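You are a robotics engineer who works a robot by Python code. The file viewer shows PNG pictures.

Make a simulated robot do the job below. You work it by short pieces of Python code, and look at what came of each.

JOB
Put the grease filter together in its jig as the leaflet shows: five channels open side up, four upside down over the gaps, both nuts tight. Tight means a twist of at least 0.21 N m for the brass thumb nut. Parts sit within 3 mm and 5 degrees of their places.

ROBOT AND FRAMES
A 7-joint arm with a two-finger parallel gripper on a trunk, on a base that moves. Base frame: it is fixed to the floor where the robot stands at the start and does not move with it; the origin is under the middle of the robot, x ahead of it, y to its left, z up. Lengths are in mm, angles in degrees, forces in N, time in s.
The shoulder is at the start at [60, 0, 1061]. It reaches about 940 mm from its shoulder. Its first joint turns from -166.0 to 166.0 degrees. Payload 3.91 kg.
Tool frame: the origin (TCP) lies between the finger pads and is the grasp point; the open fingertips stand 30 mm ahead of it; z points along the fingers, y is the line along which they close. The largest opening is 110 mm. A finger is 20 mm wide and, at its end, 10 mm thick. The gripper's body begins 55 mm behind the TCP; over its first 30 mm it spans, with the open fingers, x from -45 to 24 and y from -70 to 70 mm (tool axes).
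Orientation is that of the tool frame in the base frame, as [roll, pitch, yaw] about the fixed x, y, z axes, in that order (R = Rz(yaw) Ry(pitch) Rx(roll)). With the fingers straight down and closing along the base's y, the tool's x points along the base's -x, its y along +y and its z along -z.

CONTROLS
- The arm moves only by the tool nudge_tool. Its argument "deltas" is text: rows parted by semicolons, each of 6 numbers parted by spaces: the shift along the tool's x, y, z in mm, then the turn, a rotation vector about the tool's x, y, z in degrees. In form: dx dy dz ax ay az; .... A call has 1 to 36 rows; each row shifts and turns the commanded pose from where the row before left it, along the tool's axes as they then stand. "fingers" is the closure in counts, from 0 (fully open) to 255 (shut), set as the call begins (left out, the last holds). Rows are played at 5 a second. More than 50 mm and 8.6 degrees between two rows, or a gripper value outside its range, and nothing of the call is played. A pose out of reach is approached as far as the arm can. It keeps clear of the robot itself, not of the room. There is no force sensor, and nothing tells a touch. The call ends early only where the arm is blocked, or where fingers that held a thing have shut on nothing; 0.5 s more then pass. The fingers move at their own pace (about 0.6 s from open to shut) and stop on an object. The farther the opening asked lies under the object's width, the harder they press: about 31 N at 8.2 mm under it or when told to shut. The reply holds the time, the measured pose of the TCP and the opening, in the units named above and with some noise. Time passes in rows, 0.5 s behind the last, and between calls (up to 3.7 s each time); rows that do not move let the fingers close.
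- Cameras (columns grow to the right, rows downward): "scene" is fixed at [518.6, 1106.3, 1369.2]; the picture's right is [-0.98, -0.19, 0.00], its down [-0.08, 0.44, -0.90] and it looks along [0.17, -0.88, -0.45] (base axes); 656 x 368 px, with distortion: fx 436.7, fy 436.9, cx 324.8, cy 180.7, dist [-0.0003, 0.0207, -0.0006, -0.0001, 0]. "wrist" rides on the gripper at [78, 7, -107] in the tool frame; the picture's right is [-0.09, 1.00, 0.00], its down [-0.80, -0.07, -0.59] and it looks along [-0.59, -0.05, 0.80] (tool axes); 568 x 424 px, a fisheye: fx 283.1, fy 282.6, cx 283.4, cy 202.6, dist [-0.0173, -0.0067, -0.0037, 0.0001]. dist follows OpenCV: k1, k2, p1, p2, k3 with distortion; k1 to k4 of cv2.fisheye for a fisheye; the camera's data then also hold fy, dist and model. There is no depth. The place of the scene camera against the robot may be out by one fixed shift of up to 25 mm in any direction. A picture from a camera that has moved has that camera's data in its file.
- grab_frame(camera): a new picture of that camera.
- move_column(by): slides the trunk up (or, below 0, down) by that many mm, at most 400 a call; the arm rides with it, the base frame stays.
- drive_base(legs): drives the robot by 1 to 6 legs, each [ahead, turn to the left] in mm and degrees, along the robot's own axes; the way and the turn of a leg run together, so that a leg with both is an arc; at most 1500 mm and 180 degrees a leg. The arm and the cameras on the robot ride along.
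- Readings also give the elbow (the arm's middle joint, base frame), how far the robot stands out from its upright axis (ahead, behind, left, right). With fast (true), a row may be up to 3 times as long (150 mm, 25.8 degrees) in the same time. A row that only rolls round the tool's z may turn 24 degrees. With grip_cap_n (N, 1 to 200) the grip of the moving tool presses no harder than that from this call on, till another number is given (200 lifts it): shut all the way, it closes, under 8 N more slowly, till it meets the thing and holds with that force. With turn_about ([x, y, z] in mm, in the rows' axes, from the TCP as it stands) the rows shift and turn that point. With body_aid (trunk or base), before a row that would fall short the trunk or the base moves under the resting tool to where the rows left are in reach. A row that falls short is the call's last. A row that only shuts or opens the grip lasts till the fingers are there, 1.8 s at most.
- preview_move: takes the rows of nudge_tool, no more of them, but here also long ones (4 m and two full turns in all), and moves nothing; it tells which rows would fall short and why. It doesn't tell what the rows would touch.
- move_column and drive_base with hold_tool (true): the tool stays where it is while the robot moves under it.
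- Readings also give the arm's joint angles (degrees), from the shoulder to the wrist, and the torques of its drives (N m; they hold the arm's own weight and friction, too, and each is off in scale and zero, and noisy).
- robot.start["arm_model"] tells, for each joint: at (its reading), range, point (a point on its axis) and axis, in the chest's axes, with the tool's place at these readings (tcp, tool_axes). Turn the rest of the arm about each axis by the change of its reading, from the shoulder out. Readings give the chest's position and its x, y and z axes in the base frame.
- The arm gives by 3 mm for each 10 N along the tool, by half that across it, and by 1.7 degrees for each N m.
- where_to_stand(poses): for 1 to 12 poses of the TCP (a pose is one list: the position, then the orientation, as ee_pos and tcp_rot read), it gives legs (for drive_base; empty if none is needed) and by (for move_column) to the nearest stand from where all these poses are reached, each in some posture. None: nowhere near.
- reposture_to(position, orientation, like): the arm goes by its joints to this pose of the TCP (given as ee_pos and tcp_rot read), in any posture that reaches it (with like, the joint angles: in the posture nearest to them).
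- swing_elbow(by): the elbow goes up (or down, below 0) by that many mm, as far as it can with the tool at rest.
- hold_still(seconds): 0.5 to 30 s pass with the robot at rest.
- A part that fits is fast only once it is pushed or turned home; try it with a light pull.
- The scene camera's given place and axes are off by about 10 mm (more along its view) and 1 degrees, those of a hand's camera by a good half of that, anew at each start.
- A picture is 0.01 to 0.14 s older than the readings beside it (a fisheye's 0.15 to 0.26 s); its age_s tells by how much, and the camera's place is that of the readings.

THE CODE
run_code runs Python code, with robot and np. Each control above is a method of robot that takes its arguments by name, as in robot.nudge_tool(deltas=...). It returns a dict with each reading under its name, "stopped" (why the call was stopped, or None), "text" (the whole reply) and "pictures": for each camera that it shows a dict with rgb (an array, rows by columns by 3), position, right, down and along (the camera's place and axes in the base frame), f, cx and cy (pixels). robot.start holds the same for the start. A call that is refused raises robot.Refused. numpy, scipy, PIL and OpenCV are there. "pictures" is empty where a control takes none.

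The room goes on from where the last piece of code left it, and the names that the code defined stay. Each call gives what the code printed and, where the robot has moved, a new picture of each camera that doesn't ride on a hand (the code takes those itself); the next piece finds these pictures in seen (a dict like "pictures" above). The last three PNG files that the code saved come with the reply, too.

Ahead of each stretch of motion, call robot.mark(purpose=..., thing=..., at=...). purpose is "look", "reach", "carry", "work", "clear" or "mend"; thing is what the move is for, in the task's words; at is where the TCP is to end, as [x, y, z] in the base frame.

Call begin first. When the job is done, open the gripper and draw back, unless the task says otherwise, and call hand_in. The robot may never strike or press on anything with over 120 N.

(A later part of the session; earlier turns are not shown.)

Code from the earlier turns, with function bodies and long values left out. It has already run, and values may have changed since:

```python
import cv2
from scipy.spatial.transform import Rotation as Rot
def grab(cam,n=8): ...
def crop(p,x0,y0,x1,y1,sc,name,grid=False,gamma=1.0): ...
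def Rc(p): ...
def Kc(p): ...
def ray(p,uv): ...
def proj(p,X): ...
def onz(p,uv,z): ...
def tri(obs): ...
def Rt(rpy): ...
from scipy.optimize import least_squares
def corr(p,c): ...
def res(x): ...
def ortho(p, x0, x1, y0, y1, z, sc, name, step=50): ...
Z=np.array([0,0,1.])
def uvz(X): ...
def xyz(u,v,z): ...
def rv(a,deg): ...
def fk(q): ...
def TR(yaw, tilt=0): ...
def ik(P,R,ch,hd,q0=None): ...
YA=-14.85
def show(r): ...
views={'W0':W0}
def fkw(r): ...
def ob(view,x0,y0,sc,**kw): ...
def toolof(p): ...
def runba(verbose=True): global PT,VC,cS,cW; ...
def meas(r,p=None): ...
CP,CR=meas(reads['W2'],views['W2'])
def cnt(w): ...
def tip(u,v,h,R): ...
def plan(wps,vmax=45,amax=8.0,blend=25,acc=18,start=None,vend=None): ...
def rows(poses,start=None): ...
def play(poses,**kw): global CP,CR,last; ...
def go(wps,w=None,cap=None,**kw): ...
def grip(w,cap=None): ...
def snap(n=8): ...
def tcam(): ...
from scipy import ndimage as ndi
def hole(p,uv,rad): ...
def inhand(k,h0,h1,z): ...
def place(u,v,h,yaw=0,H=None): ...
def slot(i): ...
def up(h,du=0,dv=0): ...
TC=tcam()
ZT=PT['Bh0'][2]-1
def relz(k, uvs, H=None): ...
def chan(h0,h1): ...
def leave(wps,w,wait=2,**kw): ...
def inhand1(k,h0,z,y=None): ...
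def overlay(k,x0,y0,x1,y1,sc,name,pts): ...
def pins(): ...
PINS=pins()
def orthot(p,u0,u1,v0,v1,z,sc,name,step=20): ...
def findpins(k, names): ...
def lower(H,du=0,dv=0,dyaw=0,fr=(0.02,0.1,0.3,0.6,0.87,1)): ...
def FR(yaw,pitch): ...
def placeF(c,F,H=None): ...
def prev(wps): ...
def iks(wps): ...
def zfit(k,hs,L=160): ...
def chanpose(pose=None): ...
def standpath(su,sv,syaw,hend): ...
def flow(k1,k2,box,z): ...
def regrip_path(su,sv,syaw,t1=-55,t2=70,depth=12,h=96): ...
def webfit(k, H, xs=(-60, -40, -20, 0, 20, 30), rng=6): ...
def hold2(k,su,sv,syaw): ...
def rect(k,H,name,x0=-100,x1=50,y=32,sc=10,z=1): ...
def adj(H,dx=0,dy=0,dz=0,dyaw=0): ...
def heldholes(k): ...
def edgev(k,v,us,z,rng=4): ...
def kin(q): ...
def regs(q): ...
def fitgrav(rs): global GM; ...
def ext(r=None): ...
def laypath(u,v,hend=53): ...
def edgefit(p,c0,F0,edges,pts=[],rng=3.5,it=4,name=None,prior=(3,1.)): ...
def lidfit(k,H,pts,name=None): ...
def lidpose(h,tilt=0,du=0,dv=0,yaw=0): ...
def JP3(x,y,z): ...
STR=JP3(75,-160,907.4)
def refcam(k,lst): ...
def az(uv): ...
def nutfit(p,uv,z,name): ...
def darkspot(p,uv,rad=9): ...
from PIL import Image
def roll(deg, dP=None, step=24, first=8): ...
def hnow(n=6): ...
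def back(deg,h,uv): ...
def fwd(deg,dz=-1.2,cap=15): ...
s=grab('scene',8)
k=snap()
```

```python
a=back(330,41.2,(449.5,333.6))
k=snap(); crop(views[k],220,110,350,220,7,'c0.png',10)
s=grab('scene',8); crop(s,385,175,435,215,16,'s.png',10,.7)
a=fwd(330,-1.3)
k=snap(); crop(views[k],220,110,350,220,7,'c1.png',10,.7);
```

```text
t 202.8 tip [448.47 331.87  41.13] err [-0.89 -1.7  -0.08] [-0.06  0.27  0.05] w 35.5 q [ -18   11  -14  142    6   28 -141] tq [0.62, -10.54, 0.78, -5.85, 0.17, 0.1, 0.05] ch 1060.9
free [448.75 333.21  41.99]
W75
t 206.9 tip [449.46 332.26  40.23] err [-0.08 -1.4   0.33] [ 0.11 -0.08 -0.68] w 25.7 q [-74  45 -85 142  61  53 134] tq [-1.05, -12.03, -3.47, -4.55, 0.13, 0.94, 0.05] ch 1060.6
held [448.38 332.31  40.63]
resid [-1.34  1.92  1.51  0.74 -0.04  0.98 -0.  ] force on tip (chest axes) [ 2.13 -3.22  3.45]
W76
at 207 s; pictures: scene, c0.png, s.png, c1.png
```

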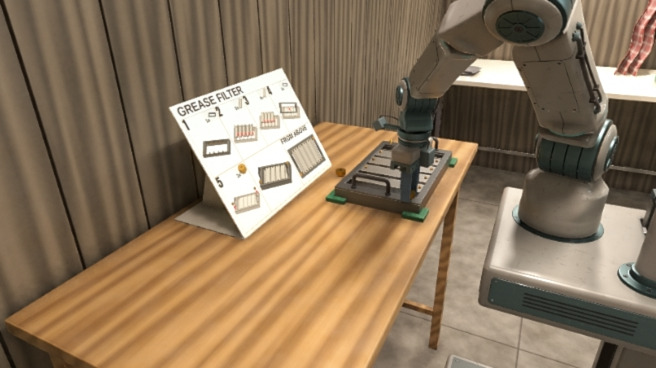

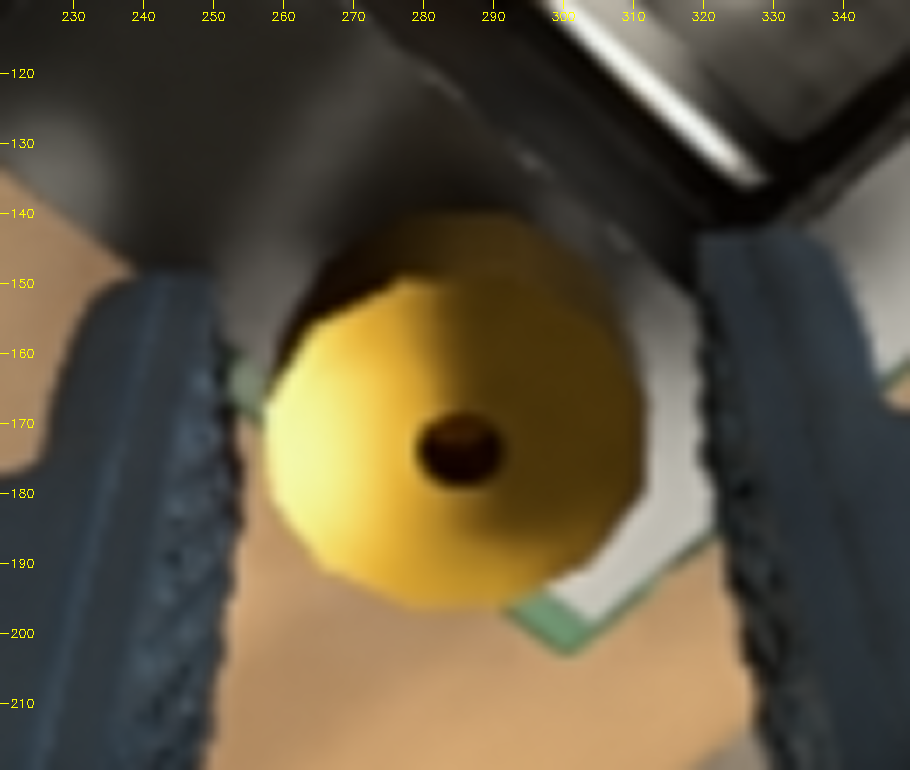

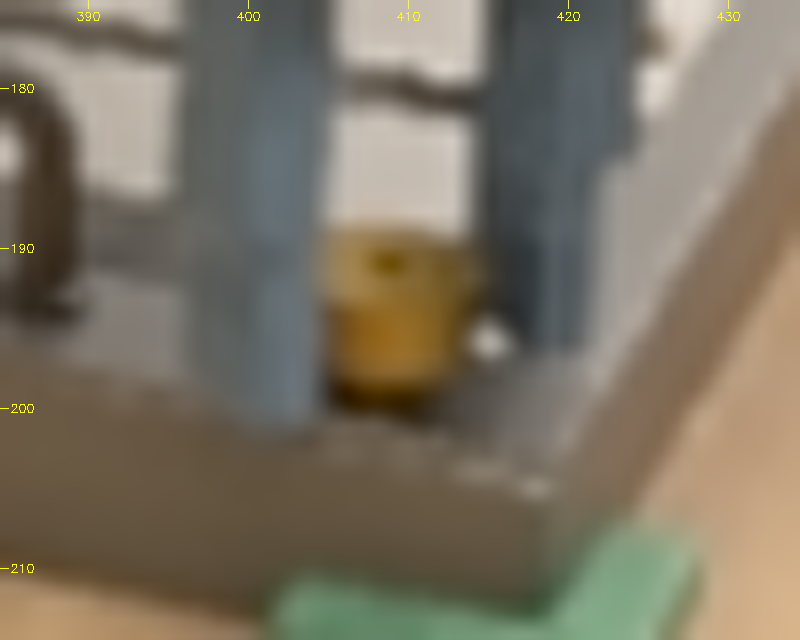

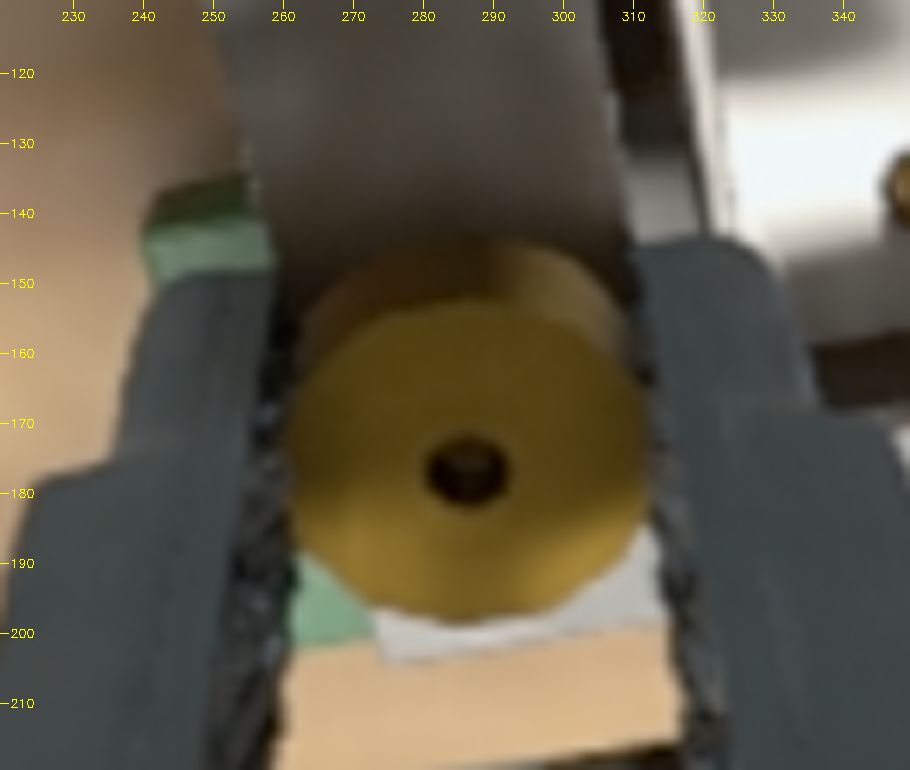

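```python
def bores(ks,name='b.png'):
    out=[]
    for kk in ks:
        a=views[kk]['rgb'][163:189,274:299].astype(np.float32); a=cv2.resize(a,None,fx=12,fy=12,interpolation=cv2.INTER_CUBIC)
        a=255*np.clip(a/np.percentile(a[...,0],70),0,1)**.6; out.append(a)
    Image.fromarray(np.hstack(out).astype(np.uint8)).save(name)
bores(['W70','W72','W74','W76']); bores(['W69','W71','W73','W75'],'b2.png')
```

```text
at 207 s; pictures: b.png, b2.png
```

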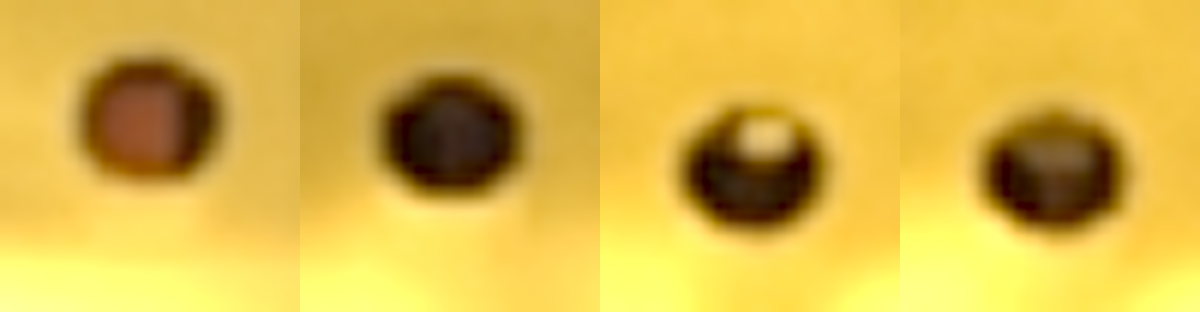

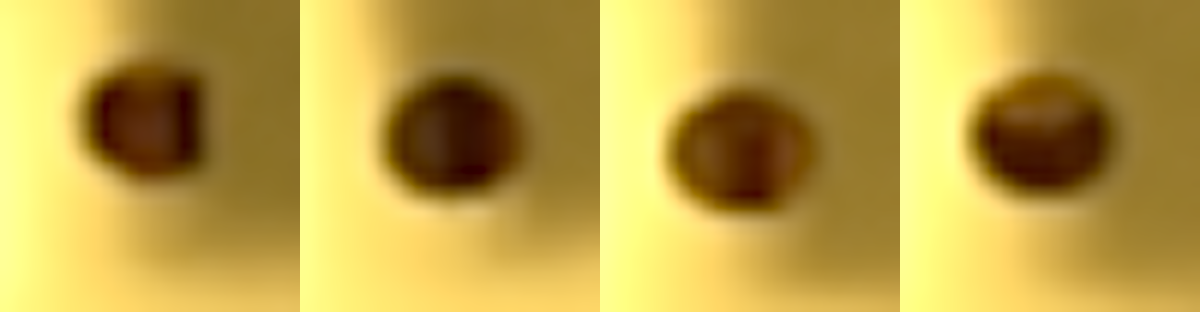

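```python
a=back(330,40.6,(449.7,333.4))
k0=snap(); crop(views[k0],220,110,350,220,7,'c0.png',10)
s=grab('scene',8); crop(s,385,175,435,215,16,'s.png',10,.7)
a=fwd(330,-1.1)
k=snap(); bores(['W74','W76',k,k0])
```

```text
t 210.8 tip [448.4  332.38  40.4 ] err [-1.28 -0.94 -0.2 ] [-0.15  0.05 -0.01] w 35.6 q [ -19   11  -15  142    6   27 -142] tq [0.87, -11.26, 0.78, -5.18, 0.26, 0.03, 0.07] ch 1061.0
free [447.91 332.83  41.48]
W77
t 215.0 tip [448.54 332.    40.4 ] err [-1.25 -1.33  0.9 ] [-0.13 -0.17 -0.18] w 26.8 q [-74  45 -85 143  62  53 133] tq [-0.34, -11.64, -3.75, -4.08, 0.47, 0.29, 0.31] ch 1062.4
held [448.48 332.47  40.39]
resid [-0.63  2.34  1.25  1.17  0.3   0.33  0.22] force on tip (chest axes) [-0.44 -1.54  8.35]
W78
at 215 s; pictures: scene, c0.png, s.png, b.png
```

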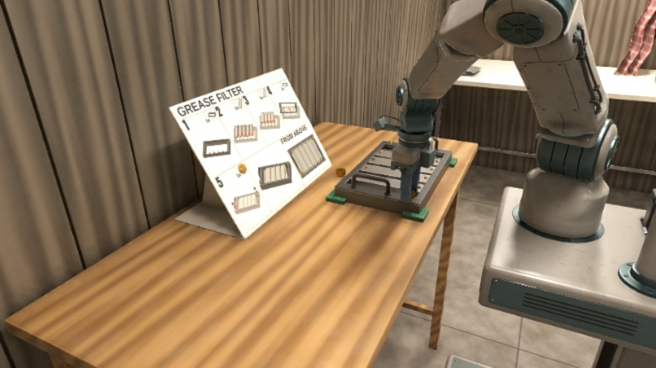

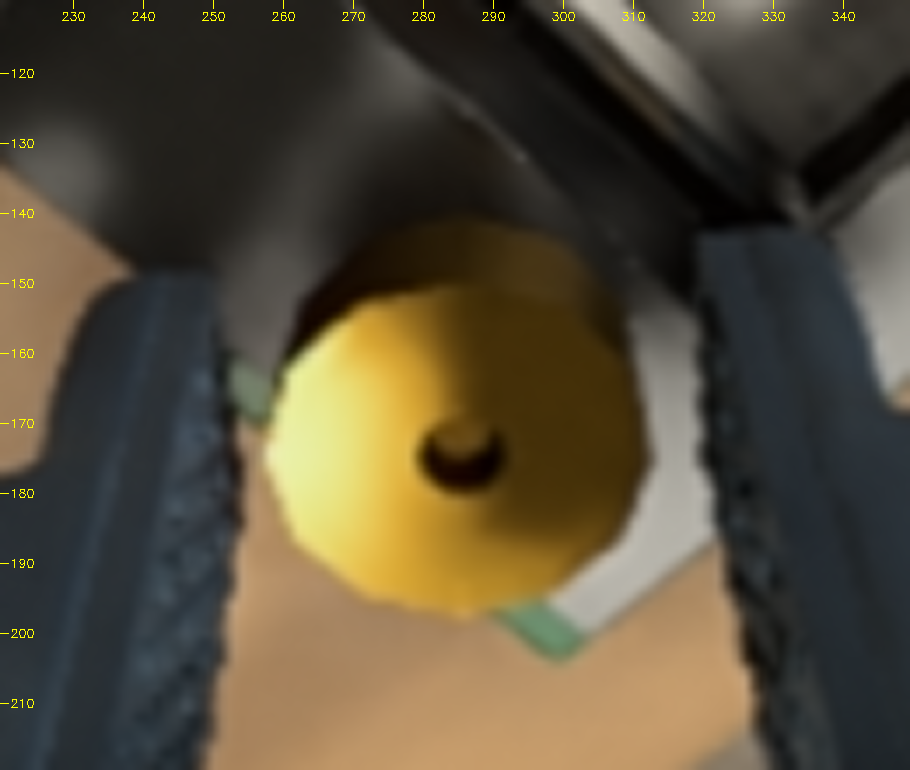

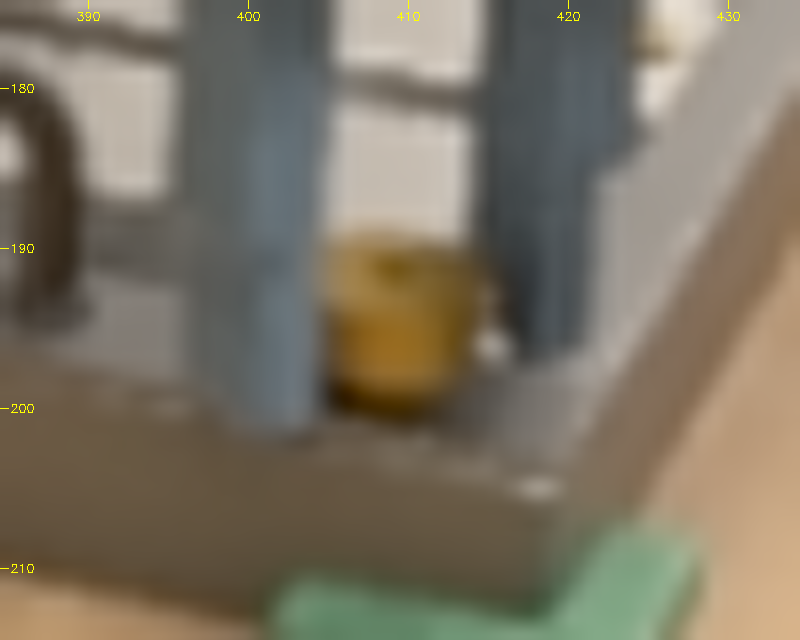

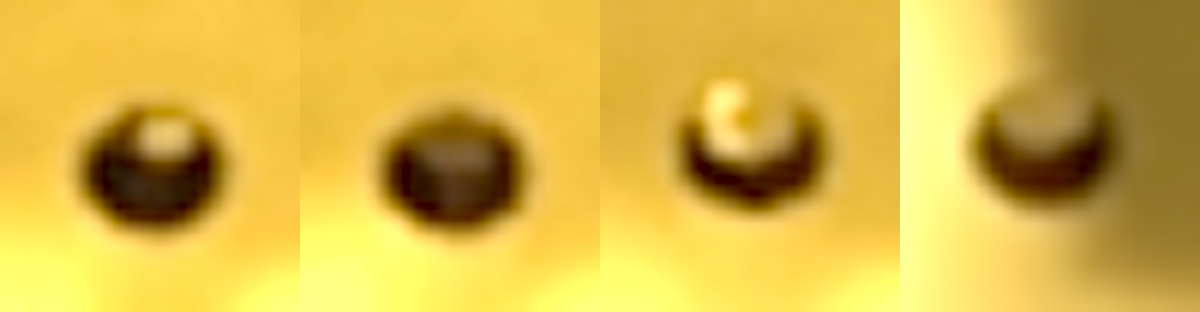

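```python
r=robot.grab_frame(camera='wrist'); print([x for x in r.keys()])
crop(views[k],220,110,350,220,7,'c0.png',10,.7)
robot.mark(purpose='work',thing='tighten the first brass thumb nut',at=list(map(float,CP)))
play([(CP,CR)]+roll(18,step=6,first=6),fingers=255,grip_cap_n=28); ext()
k=snap(); crop(views[k],220,110,350,220,7,'c1.png',10,.7);
```

```text
['stopped', 'text', 'taken', 'pictures']
t 216.4 tip [448.37 332.57  40.07] err [-1.28 -0.84  0.57] [ 0.03  0.11 -0.18] w 26.7 q [-74  48 -87 142  64  57 149] tq [1.23, -12.66, -4.97, -4.96, 0.44, -0.43, 0.13] ch 1062.3
resid [ 0.94  1.44  0.41  0.1   0.27 -0.39  0.05] force on tip (chest axes) [-2.02  1.15  5.76]
W79
at 216 s; pictures: scene, c0.png, c1.png
```

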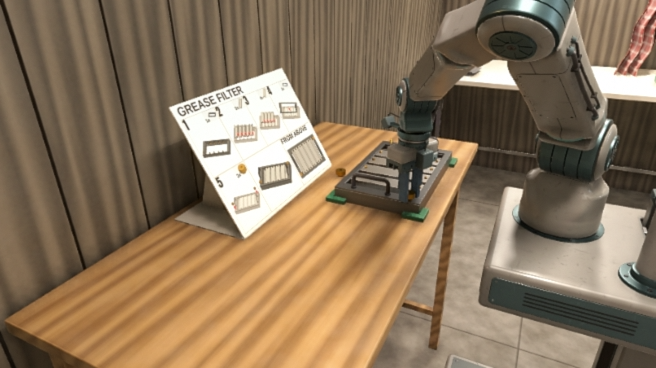

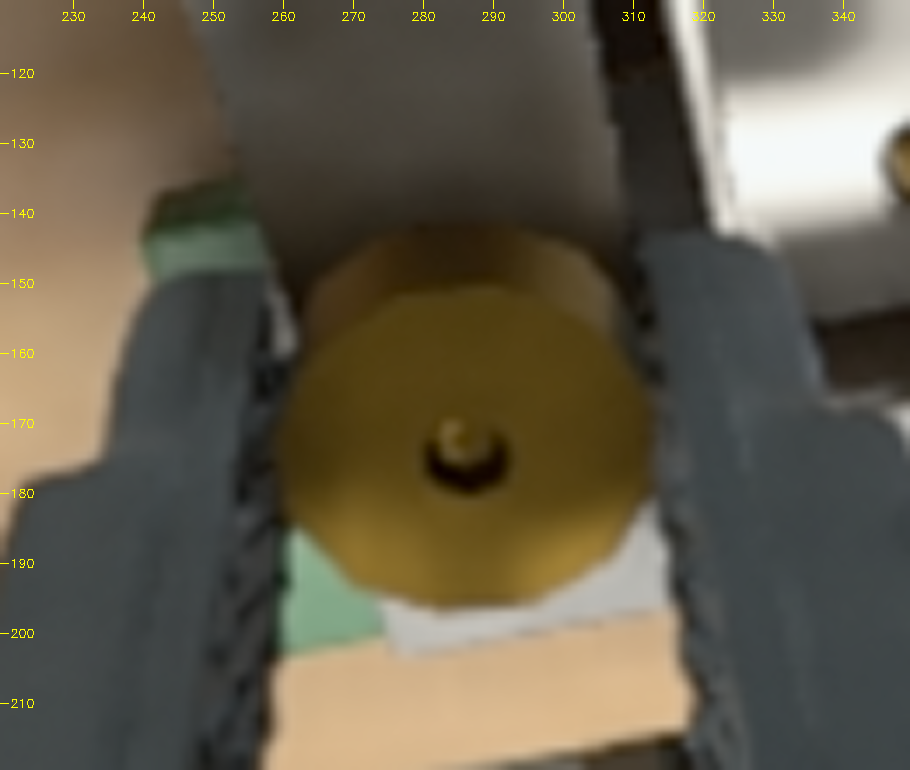

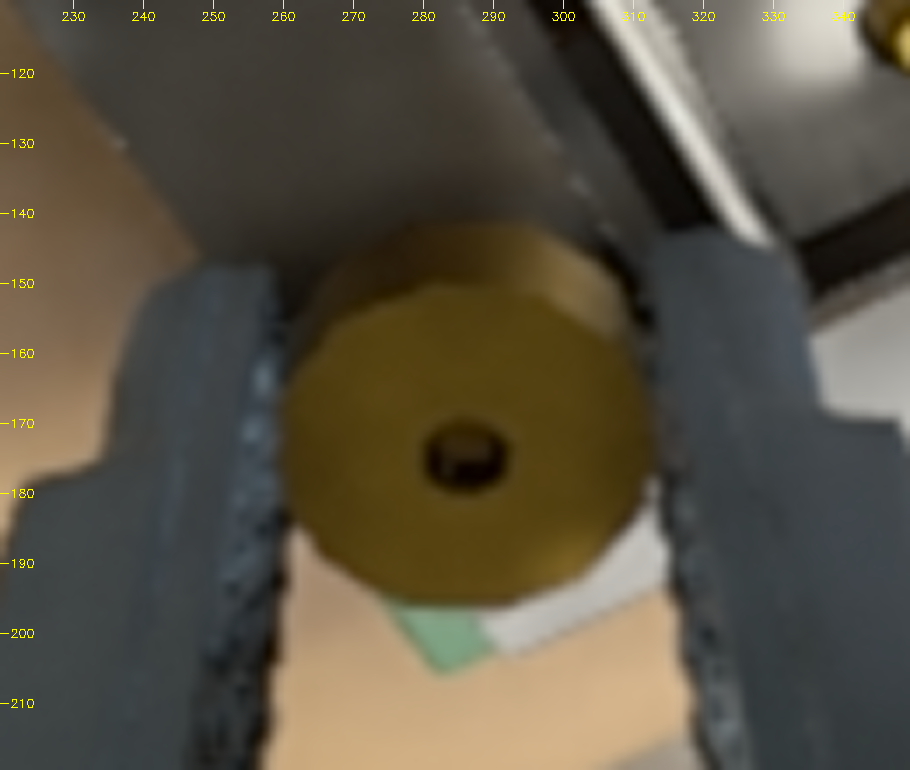

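```python
def nutphase(kk,z=17.9):
    p=dict(TC); p['rgb']=views[kk]['rgb']; img=p['rgb']
    # rectify on the plane of the nut's top, in tool axes
    g=np.arange(-18,18.01,.1); X,Y=np.meshgrid(-g,g,indexing='ij'); uv=proj(TC,np.c_[X.ravel(),Y.ravel(),np.full(X.size,z)])
    a=np.stack([ndi.map_coordinates(img[...,c],[uv[:,1],uv[:,0]],order=3).reshape(X.shape) for c in range(3)],2)
    return (255*np.clip(a/200,0,1)**.6).astype(np.uint8)
Image.fromarray(np.vstack([np.hstack([nutphase(x) for x in ['W72','W74','W76']]),np.hstack([nutphase(x) for x in ['W77','W78','W79']])])).save('n.png')
```

```text
at 216 s; pictures: n.png
```

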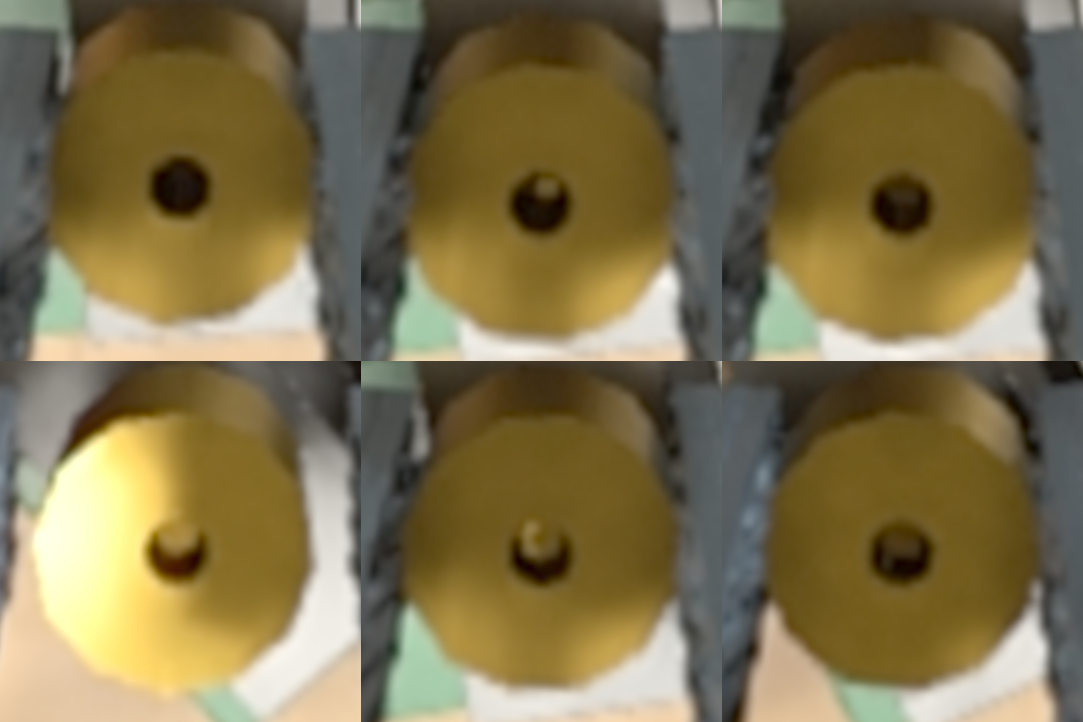

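```python
def radial(kk,z=17.9):
    img=views[kk]['rgb']; th=np.arange(0,360,2.); rs=np.arange(10.5,16.5,.05); out=[];W=[]
    c=np.array([-1.,0,z])
    for t in np.radians(th):
        q=proj(TC,c+rs[:,None]*np.array([np.cos(t),np.sin(t),0])); pr=np.array([ndi.map_coordinates(img[...,i],[q[:,1],q[:,0]],order=3) for i in range(3)])
        g=np.linalg.norm(ndi.gaussian_filter1d(pr,5,axis=1,order=1,mode='nearest'),axis=0); out.append(rs[g.argmax()]); W.append(g.max())
    return th,np.array(out),np.array(W)
def phase(kk,Ns=(12,14,16,18)):
    th,r,w=radial(kk); t=np.radians(th); s=''
    for N in Ns:
        A=np.c_[t*0+1,np.cos(t),np.sin(t),np.cos(2*t),np.sin(2*t),np.cos(N*t),np.sin(N*t)]
        x=least_squares(lambda x:A@x-r,np.r_[13.5,np.zeros(6)],loss='cauchy',f_scale=.15).x
        s+=' | N%d amp %.3f ph %.1f'%(N,np.hypot(x[5],x[6]),np.degrees(np.arctan2(x[6],x[5]))/N)
    print(kk,'r %.2f'%x[0],s); return th,r-A[:,:5]@x[:5]
im=np.full((900,1100,3),255,np.uint8)
for i,kk in enumerate(['W69','W70','W71','W72','W73','W74','W75','W76','W77','W78','W79']):
    th,r=phase(kk); pts=np.c_[th*3+10,60+i*78-np.clip(r,-.5,.5)*70].astype(np.int32); cv2.polylines(im,[pts],False,(0,0,0),1); cv2.putText(im,kk,(0,40+i*78),0,.4,(255,0,0))
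for a in range(0,361,30): cv2.line(im,(a*3+10,0),(a*3+10,900),(200,200,255),1)
Image.fromarray(im).save('n.png')
```

```text
W69 r 13.85  | N12 amp 0.163 ph 12.3 | N14 amp 0.051 ph 8.5 | N16 amp 0.037 ph 1.8 | N18 amp 0.012 ph 6.7
W70 r 13.76  | N12 amp 0.164 ph 11.8 | N14 amp 0.041 ph 5.1 | N16 amp 0.033 ph -1.1 | N18 amp 0.006 ph -8.6
W71 r 13.85  | N12 amp 0.196 ph 8.4 | N14 amp 0.019 ph 7.6 | N16 amp 0.058 ph 0.1 | N18 amp 0.013 ph 6.3
W72 r 13.88  | N12 amp 0.120 ph 6.4 | N14 amp 0.061 ph 10.5 | N16 amp 0.094 ph 5.2 | N18 amp 0.083 ph 3.6
W73 r 13.94  | N12 amp 0.143 ph 5.5 | N14 amp 0.041 ph 6.4 | N16 amp 0.056 ph 9.6 | N18 amp 0.039 ph 8.1
W74 r 14.47  | N12 amp 0.157 ph -4.5 | N14 amp 0.146 ph -9.4 | N16 amp 0.031 ph 1.7 | N18 amp 0.118 ph -7.6
W75 r 13.97  | N12 amp 0.183 ph -11.4 | N14 amp 0.048 ph 8.5 | N16 amp 0.047 ph 7.8 | N18 amp 0.073 ph 8.6
W76 r 13.86  | N12 amp 0.177 ph 5.7 | N14 amp 0.169 ph 7.0 | N16 amp 0.093 ph -0.3 | N18 amp 0.082 ph -3.4
W77 r 13.87  | N12 amp 0.189 ph 5.8 | N14 amp 0.029 ph -5.4 | N16 amp 0.019 ph -9.2 | N18 amp 0.020 ph -4.1
W78 r 13.85  | N12 amp 0.183 ph 13.6 | N14 amp 0.034 ph 11.8 | N16 amp 0.069 ph 7.7 | N18 amp 0.066 ph 5.7
W79 r 13.87  | N12 amp 0.143 ph -6.3 | N14 amp 0.056 ph -5.4 | N16 amp 0.065 ph 9.7 | N18 amp 0.017 ph -7.9
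at 216 s; pictures: n.png
```

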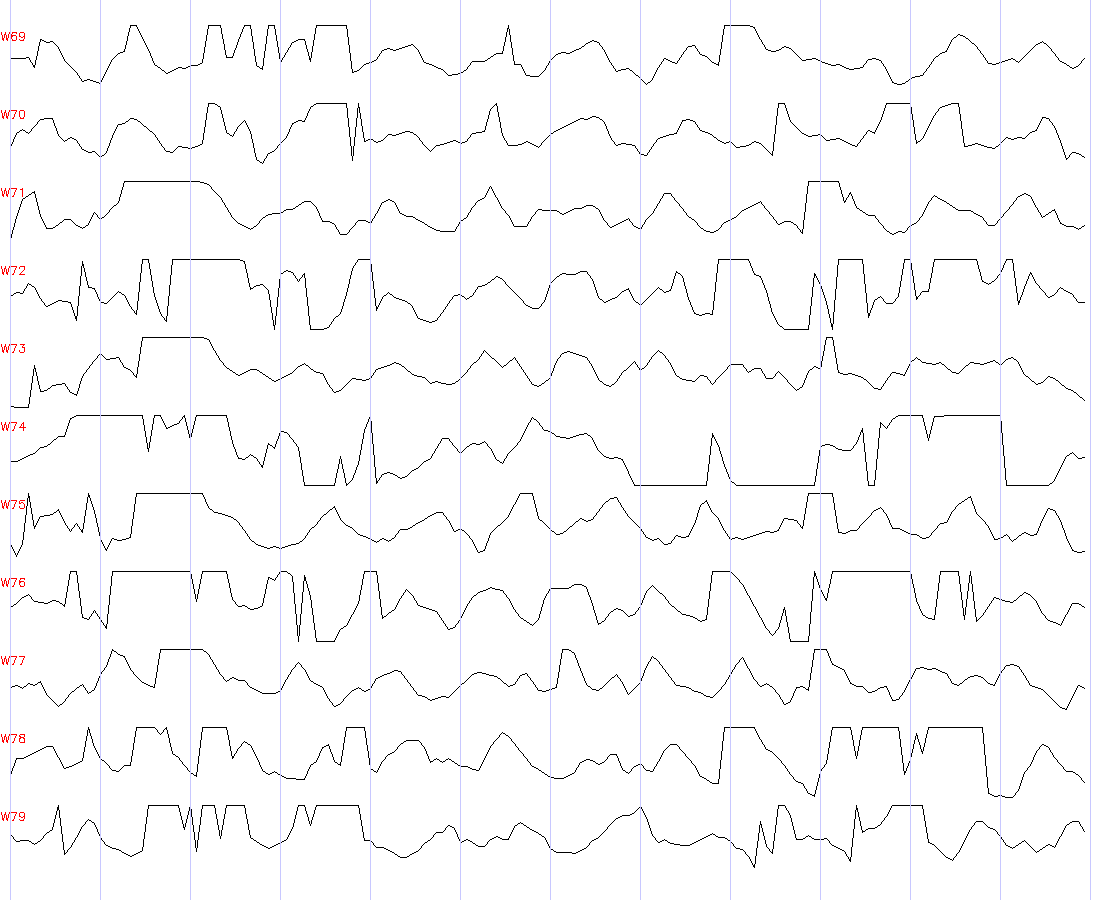

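```python
ps=roll(23,step=8,first=8)
print(robot.preview_move(deltas=rows(ps))['text'])
play(ps); ext()
k=snap(); phase(k); crop(views[k],220,110,350,220,7,'c1.png',10,.7); print(last['text'])
```

```text
every row is in reach
t 217.3 tip [448.36 332.65  40.04] err [-1.37 -0.76  0.54] [ 0.02 -0.06  0.63] w 25.5 q [-75  53 -89 143  66  61 168] tq [-0.01, -12.26, -4.9, -3.6, 0.51, 0.13, 0.51] ch 1061.6
resid [-0.3   1.98  0.93  1.2   0.34  0.18  0.46] force on tip (chest axes) [-0.8  -0.95  7.22]
W80
W80 r 13.81  | N12 amp 0.157 ph 7.7 | N14 amp 0.109 ph 9.0 | N16 amp 0.058 ph -0.8 | N18 amp 0.063 ph 8.5
clock: 217.3
ee_pos: [518.7, 206.0, 928.3]
tcp_rot: [-180.0, 0.0, -64.2]
width: 25.5
joint angles: [-74.6, 53.1, -89.1, 142.6, 66.2, 61.0, 168.3]
joint torques: [-0.01, -12.26, -4.9, -3.6, 0.51, 0.13, 0.51]
elbow: [408.2, 503.4, 1289.0]
joints allow a turn about the tool's z of: [10.0, -360.0]
trunk travel left (down, up): [-506.0, 104.0]
robot x, y, heading: [164.8, 274.8, -14.6]
stands out: [426.0, 259.0, 363.0, 258.0]
chest position: [165.8, 272.7, 1061.6]
chest axes: [[0.9684, -0.2495, 0.0], [0.2495, 0.9684, -0.0001], [0.0, 0.0001, 1.0]]
at 217 s; pictures: scene, c1.png
```

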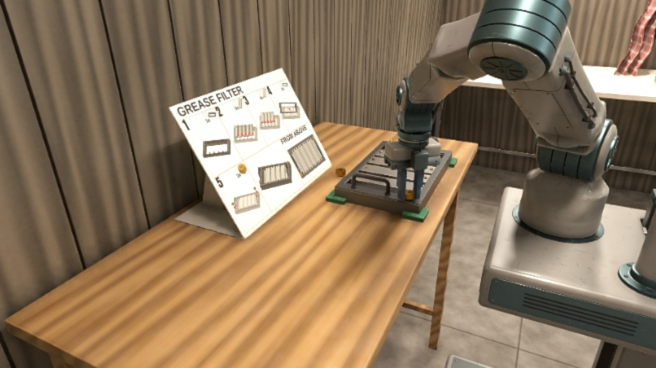

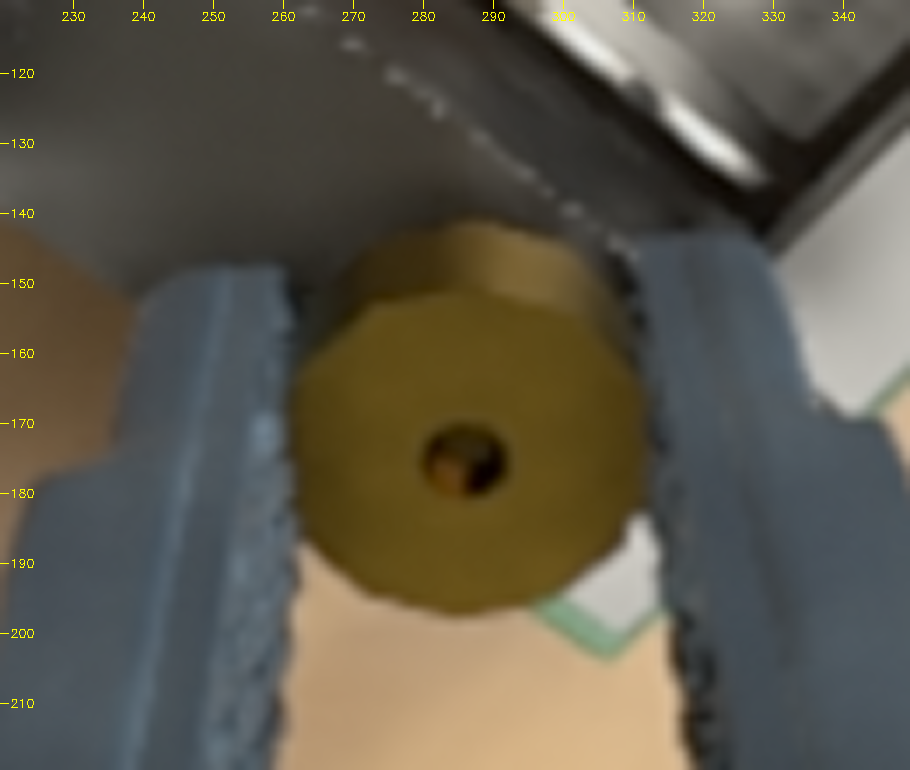

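```python
print(Rot.from_matrix(CR.T@TR(YA-230)).as_rotvec(degrees=True))
wps=[tip(449.7,333.4,62,TR(YA-222)),tip(455,328,100,TR(YA-200)),tip(560,270,105,TR(YA-115)),tip(668,216,85,TR(YA-25)),tip(672.3,213.5,50,TR(YA-3)),tip(672.3,213.5,27,TR(YA))]
ps=plan(wps,vmax=45,amax=20,blend=18,acc=14,vend=10)
for a,b in ps: print(np.round(uvz(a+30*b[:,2])-[0,0,ZT]), round(np.degrees(np.arctan2(*(-uvz(b[:,0])[[1,0]])))))
print(robot.preview_move(deltas=rows(ps))['text'])
robot.mark(purpose='clear',thing='first brass thumb nut',at=list(map(float,CP)))
grip(38)
robot.mark(purpose='reach',thing='second brass thumb nut',at=list(map(float,tip(672.3,213.5,4,TR(YA))[0])))
play(ps,fast=True)
k=snap(); Image.fromarray(np.clip(views[k]['rgb'],0,255).astype(np.uint8)).resize((1136,848),Image.BICUBIC).save('w.png')
s=grab('scene',8); crop(s,385,175,435,215,16,'s.png',10,.7)
print(proj(VC[k],xyz(672.3,213.5,ZT+16)))
```

```text
[0. 0. 0.]
[450. 333.  49.] 133
[451. 332.  70.] 143
[456. 328.  95.] 159
[477. 316. 101.] 178
[500. 303. 102.] -163
[523. 290. 103.] -145
[547. 277. 104.] -126
[570. 265. 103.] -107
[592. 254.  99.] -88
[615. 242.  95.] -69
[638. 231.  91.] -50
[660. 220.  86.] -31
[670. 215.  70.] -16
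[672. 214.  50.] -5
[672. 214.  34.] -1
[672. 213.  27.] 0
every row is in reach
t 217.8 tip [448.82 333.34  38.6 ] err [-0.92 -0.09 -0.9 ] [ 0.05 -0.08 -0.28] w 38.2 q [-75  53 -89 143  66  61 169] tq [-0.19, -12.75, -4.57, -4.97, 0.06, -0.06, 0.0] ch 1061.5
t 221.4 tip [671.39 211.91  26.75] err [-0.77 -1.55 -0.25] [-0.07  0.28 -0.38] w 38.2 q [-10  40 -29  99  25  48 -29] tq [0.3, -21.27, -1.94, -6.68, 0.23, -0.01, 0.11] ch 1061.3
W81
[[289.13 154.74]]
at 221 s; pictures: scene, w.png, s.png
```

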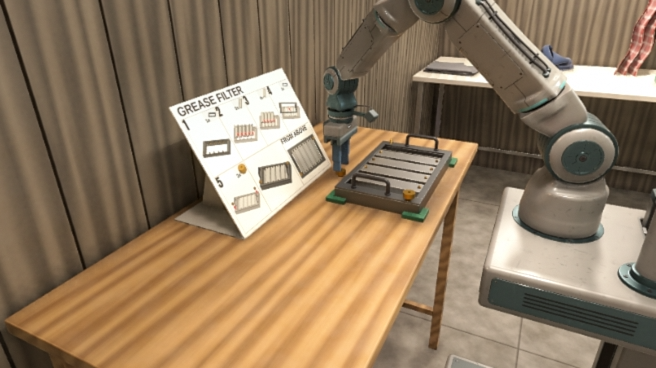

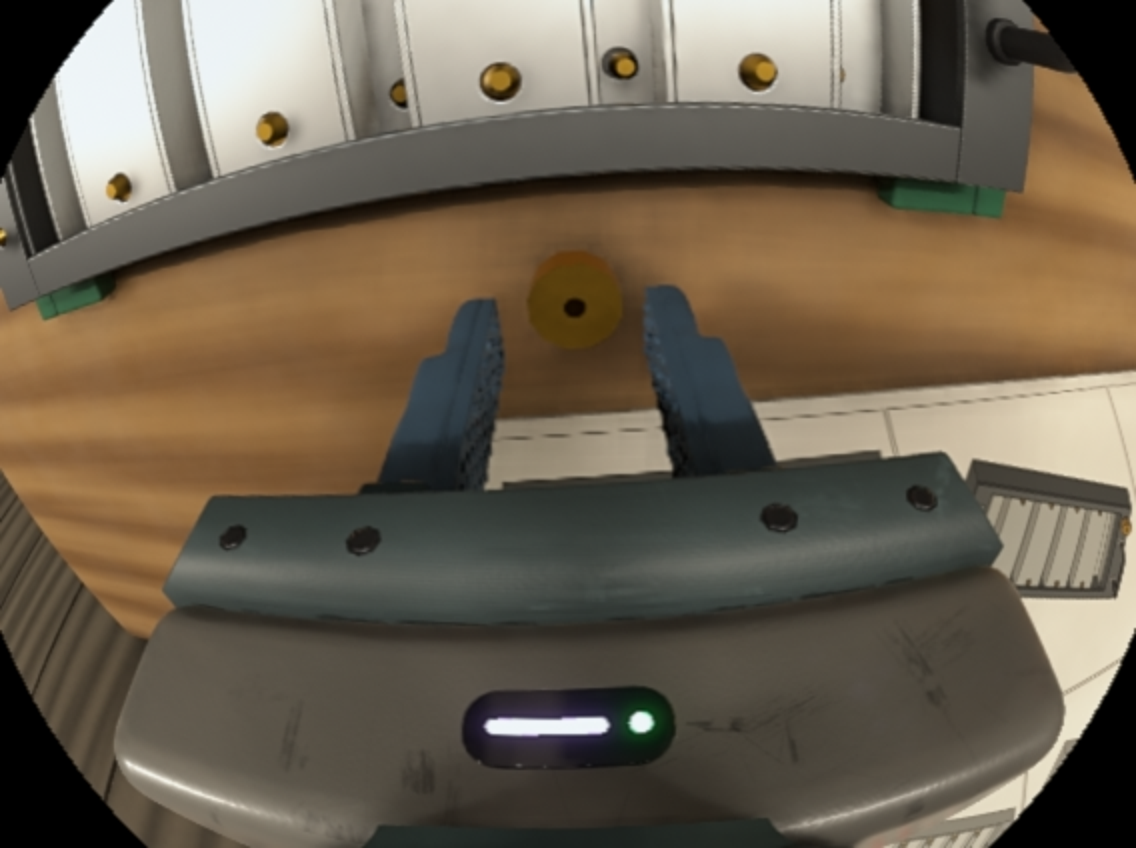

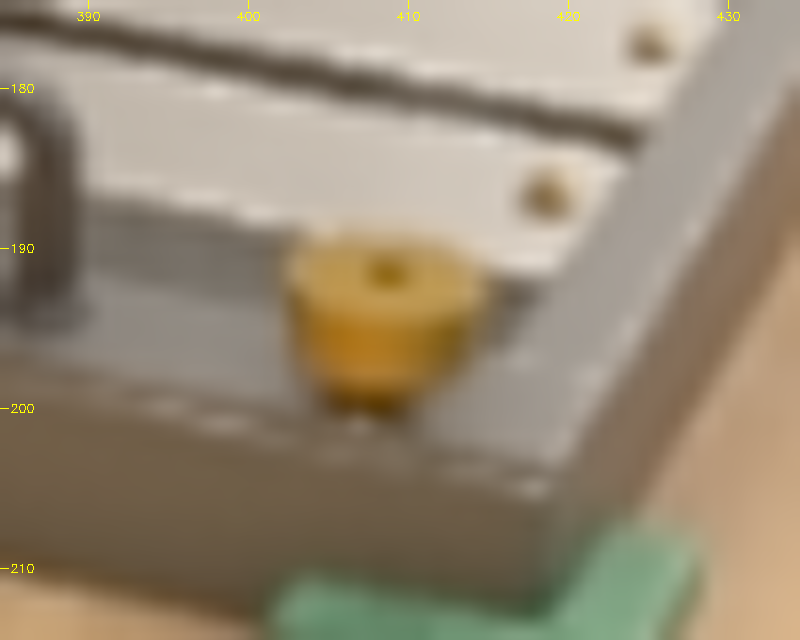

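```python
uv=darkspot(views[k],(287,153),8); P,R=toolof(views[k]); X=onz(VC[k],uv,ZT+16)[0]; off=uvz(X-P); print(uv,uvz(X),off)
for n in ['qF0','qF1','qF2','qF3','pF3']: print(n,proj(VC[k],PINS[n]))
print(proj(VC[k],STR))
d=findpins(k,['qF1','qF2','qF3','pF3'])
assert np.abs(off[:2]).max()<3
n2=np.array([672.3,213.5])+off[:2]
go([tip(n2[0],n2[1],4.2,TR(YA))],acc=9)
grip(0,15)
k=snap(); print(darkspot(views[k],(286,173),8)); phase(k); crop(views[k],220,110,350,220,7,'c1.png',10,.7);
```

```text
[286.9  153.48] [671.38 212.28 874.18] [  0.14   0.65 -40.46]
qF0 [[54.43 97.07]]
qF1 [[131.09  67.99]]
qF2 [[249.04  43.01]]
qF3 [[381.71  38.53]]
pF3 [[311.73  35.69]]
[[-11.54 127.79]]
qF1 [131.09  67.99] score 23 seen-known [-1.06  1.44]
qF2 [249.04  43.01] score 28 seen-known [-1.01  1.08]
qF3 [381.71  38.53] score 32 seen-known [-1.31  0.02]
pF3 [311.73  35.69] score 35 seen-known [-1.5  -0.15]
t 222.6 tip [670.38 213.84   4.95] err [-1.94 -0.29  0.75] [-0.04  0.24 -0.52] w 38.2 q [-10  42 -28  99  26  45 -30] tq [-0.07, -22.11, -2.59, -6.64, 0.07, 0.1, 0.03] ch 1061.3
t 223.7 tip [670.51 213.6    4.71] err [-1.8  -0.52  0.51] [-0.06  0.26 -0.01] w 26.2 q [ -9  42 -28  99  26  45 -30] tq [0.01, -21.01, -1.97, -7.29, 0.13, 0.11, 0.06] ch 1061.3
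W82
[286.2  174.84]
W82 r 13.77  | N12 amp 0.184 ph -14.5 | N14 amp 0.043 ph -8.7 | N16 amp 0.071 ph -1.5 | N18 amp 0.072 ph 2.3
at 224 s; pictures: scene, c1.png
```

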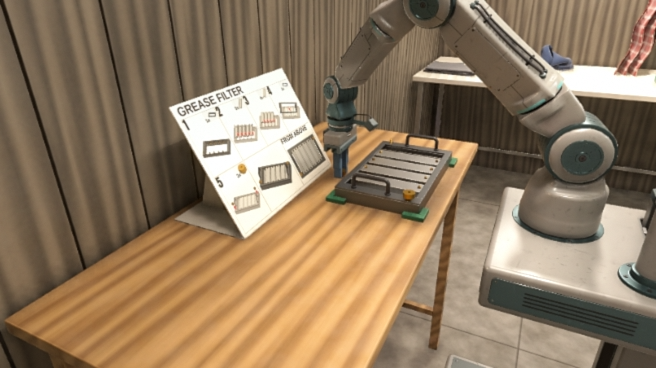

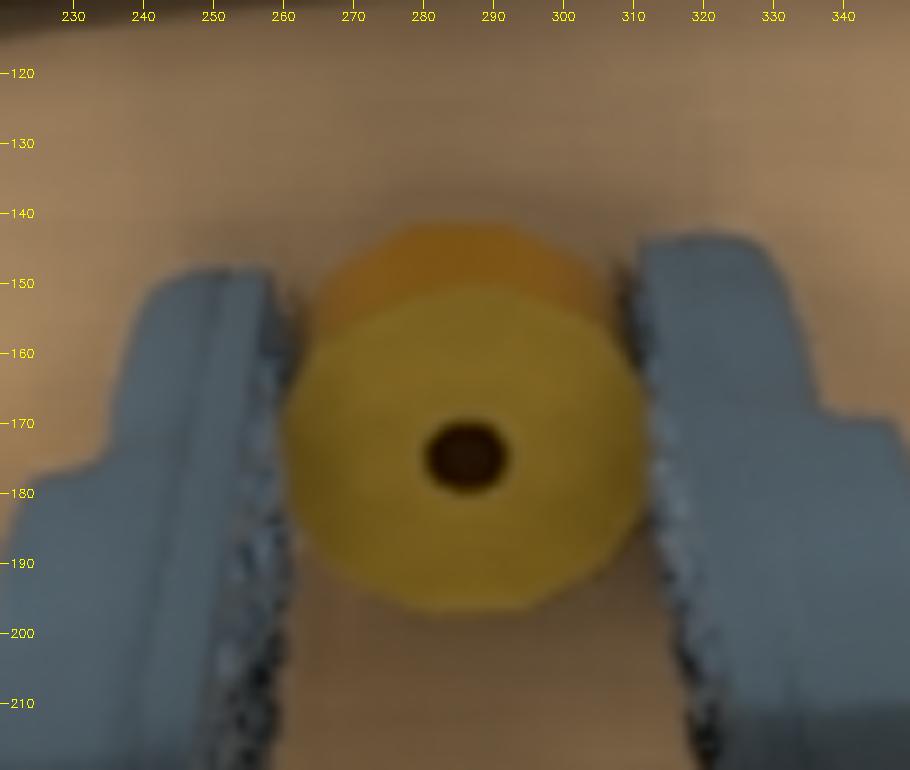

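```python
E2=np.array([-1.6,0,0]); Y2=100; R2=TR(YA+Y2); st=uvz(STR)[:2]; e=uvz(R2@E2)[:2]; c2=st-e+[0.3,0.8]
wps=[tip(n2[0],n2[1],45,TR(YA+3)),tip(668,195,85,TR(YA+18)),tip(612,45,100,TR(YA+88)),tip(c2[0],c2[1],93,R2)]
ps=plan(wps,vmax=45,amax=16,blend=18,acc=14,vend=12)
for a,b in ps: print(np.round(uvz(a+30*b[:,2])-[0,0,ZT]), round(np.degrees(np.arctan2(*(-uvz(b[:,0])[[1,0]])))))
print(robot.preview_move(deltas=rows(ps))['text'])
robot.mark(purpose='carry',thing='second brass thumb nut onto its stud',at=list(map(float,tip(c2[0],c2[1],45,R2)[0])))
play(ps,fast=True); print(last['text'])
k=snap(); Image.fromarray(np.clip(views[k]['rgb'],0,255).astype(np.uint8)).resize((1136,848),Image.BICUBIC).save('w.png')
print(proj(VC[k],STR),darkspot(views[k],(286,173),8)); overlay(k,250,100,330,200,10,'c.png',np.array([STR,STR-13*Z]))
```

```text
[672. 214.  13.] 1
[672. 214.  34.] 2
[670. 204.  66.] 11
[663. 180.  86.] 25
[651. 150.  89.] 39
[640. 120.  93.] 53
[629.  89.  96.] 67
[617.  59.  99.] 81
[609.  35.  98.] 91
[603.  18.  94.] 98
[601.  11.  93.] 100
every row is in reach
t 226.3 tip [598.88  10.96  94.08] err [-2.04 -0.38  1.08] [-0.1  -0.05 -0.17] w 26.2 q [  27   32   -9   95    6   54 -138] tq [-0.53, -20.62, 0.01, -8.46, 0.06, 0.09, 0.13] ch 1061.4
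clock: 226.3
ee_pos: [582.1, -143.0, 982.0]
tcp_rot: [-180.0, 0.0, -95.0]
width: 26.2
joint angles: [27.2, 32.0, -9.0, 94.7, 5.8, 53.6, -137.7]
joint torques: [-0.53, -20.62, 0.01, -8.46, 0.06, 0.09, 0.13]
elbow: [394.4, 97.5, 1364.3]
joints allow a turn about the tool's z of: [350.0, -80.0]
trunk travel left (down, up): [-506.0, 104.0]
robot x, y, heading: [164.8, 274.8, -14.7]
stands out: [566.0, 259.0, 258.0, 399.0]
chest position: [165.8, 272.5, 1061.4]
chest axes: [[0.9684, -0.2496, 0.0], [0.2496, 0.9684, 0.0], [0.0, 0.0, 1.0]]
W83
[[283.02 132.13]] [286.11 174.83]
at 226 s; pictures: scene, w.png, c.png
```

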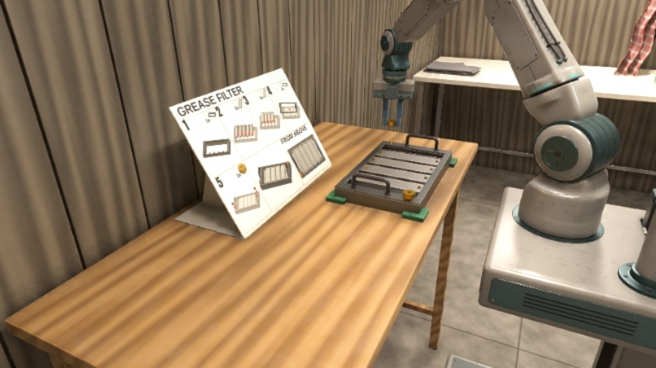

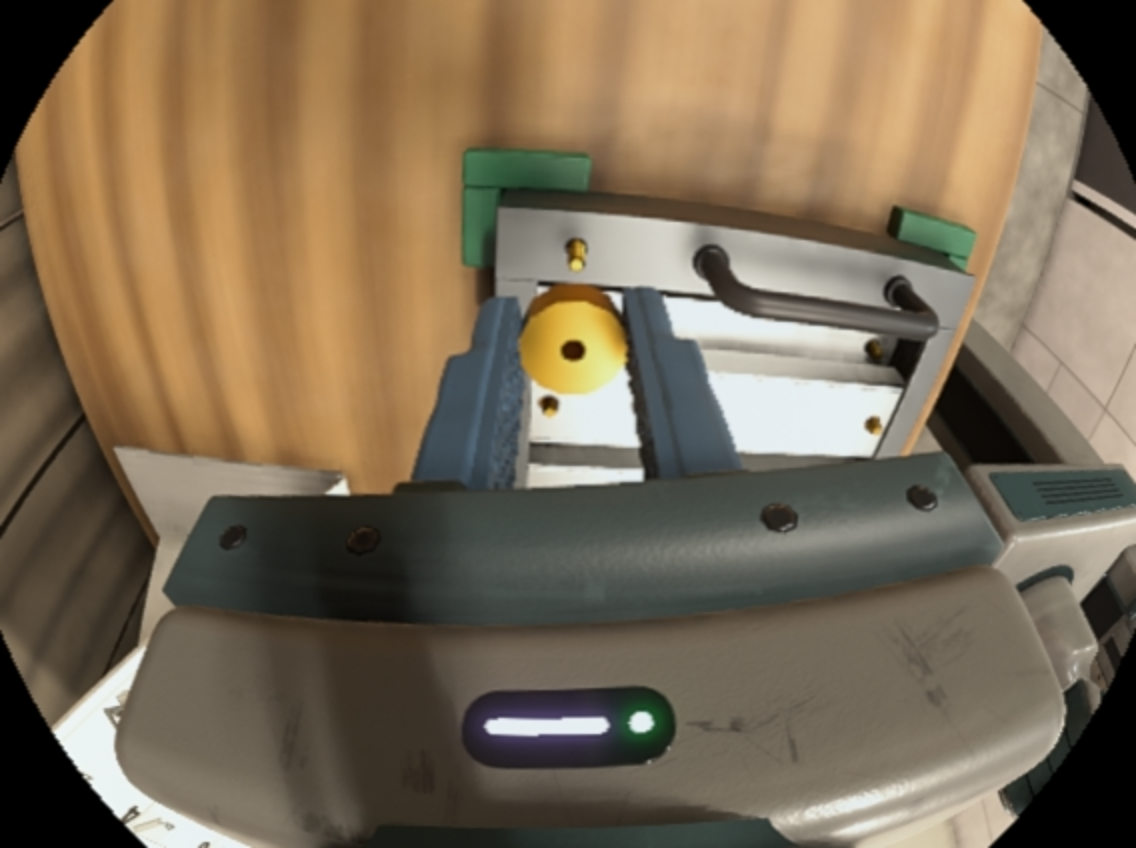

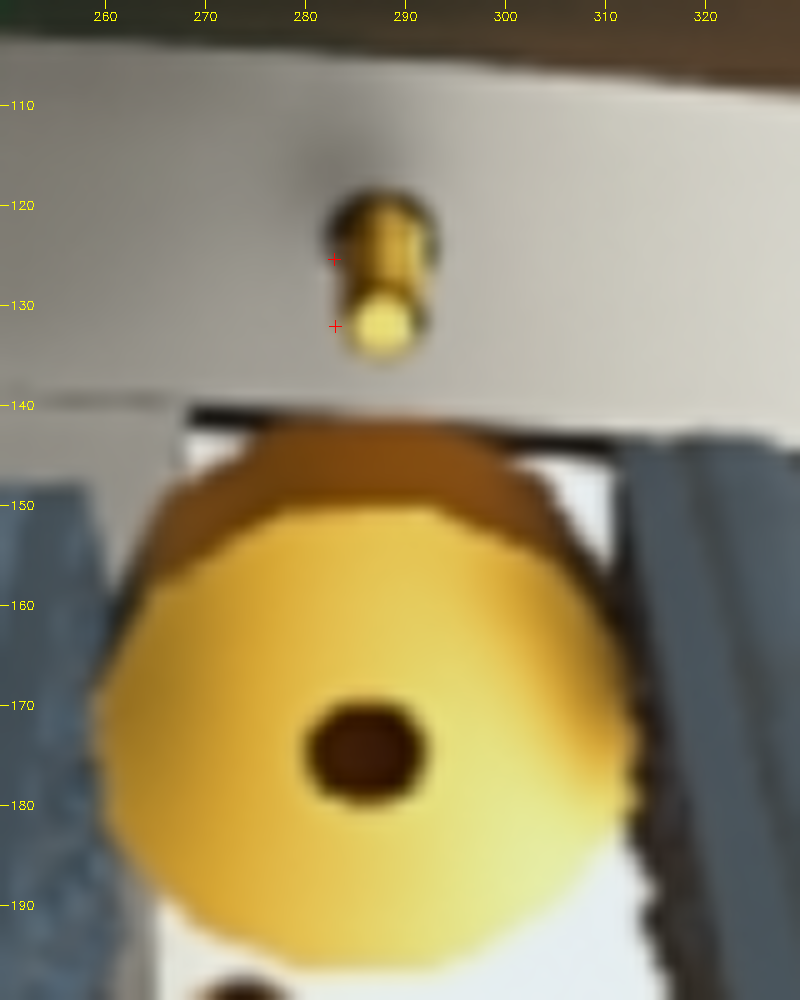

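```python
crop(views['W83'],225,65,305,155,10,'a.png',5,.7)
crop(views['W83'],430,95,500,225,7,'b.png',5,.7)
im=[crop(views[x],x0,y0,x0+40,y0+40,9,'t.png',5,.7) for x,x0,y0 in [('W65',297,119),('W77',310,120),('W79',312,128),('W80',308,122),('W77',280,180),('W78',258,180),('W79',270,180),('W70',245,165)]]
Image.fromarray(np.vstack([np.hstack(im[:4]),np.hstack(im[4:])])).save('c.png')
import os; os.remove('t.png')
crop(views['W83'],225,65,305,155,10,'a.png',5,.7);crop(views['W83'],430,95,500,225,7,'b.png',5,.7);
```

```text
at 226 s; pictures: c.png, a.png, b.png
```

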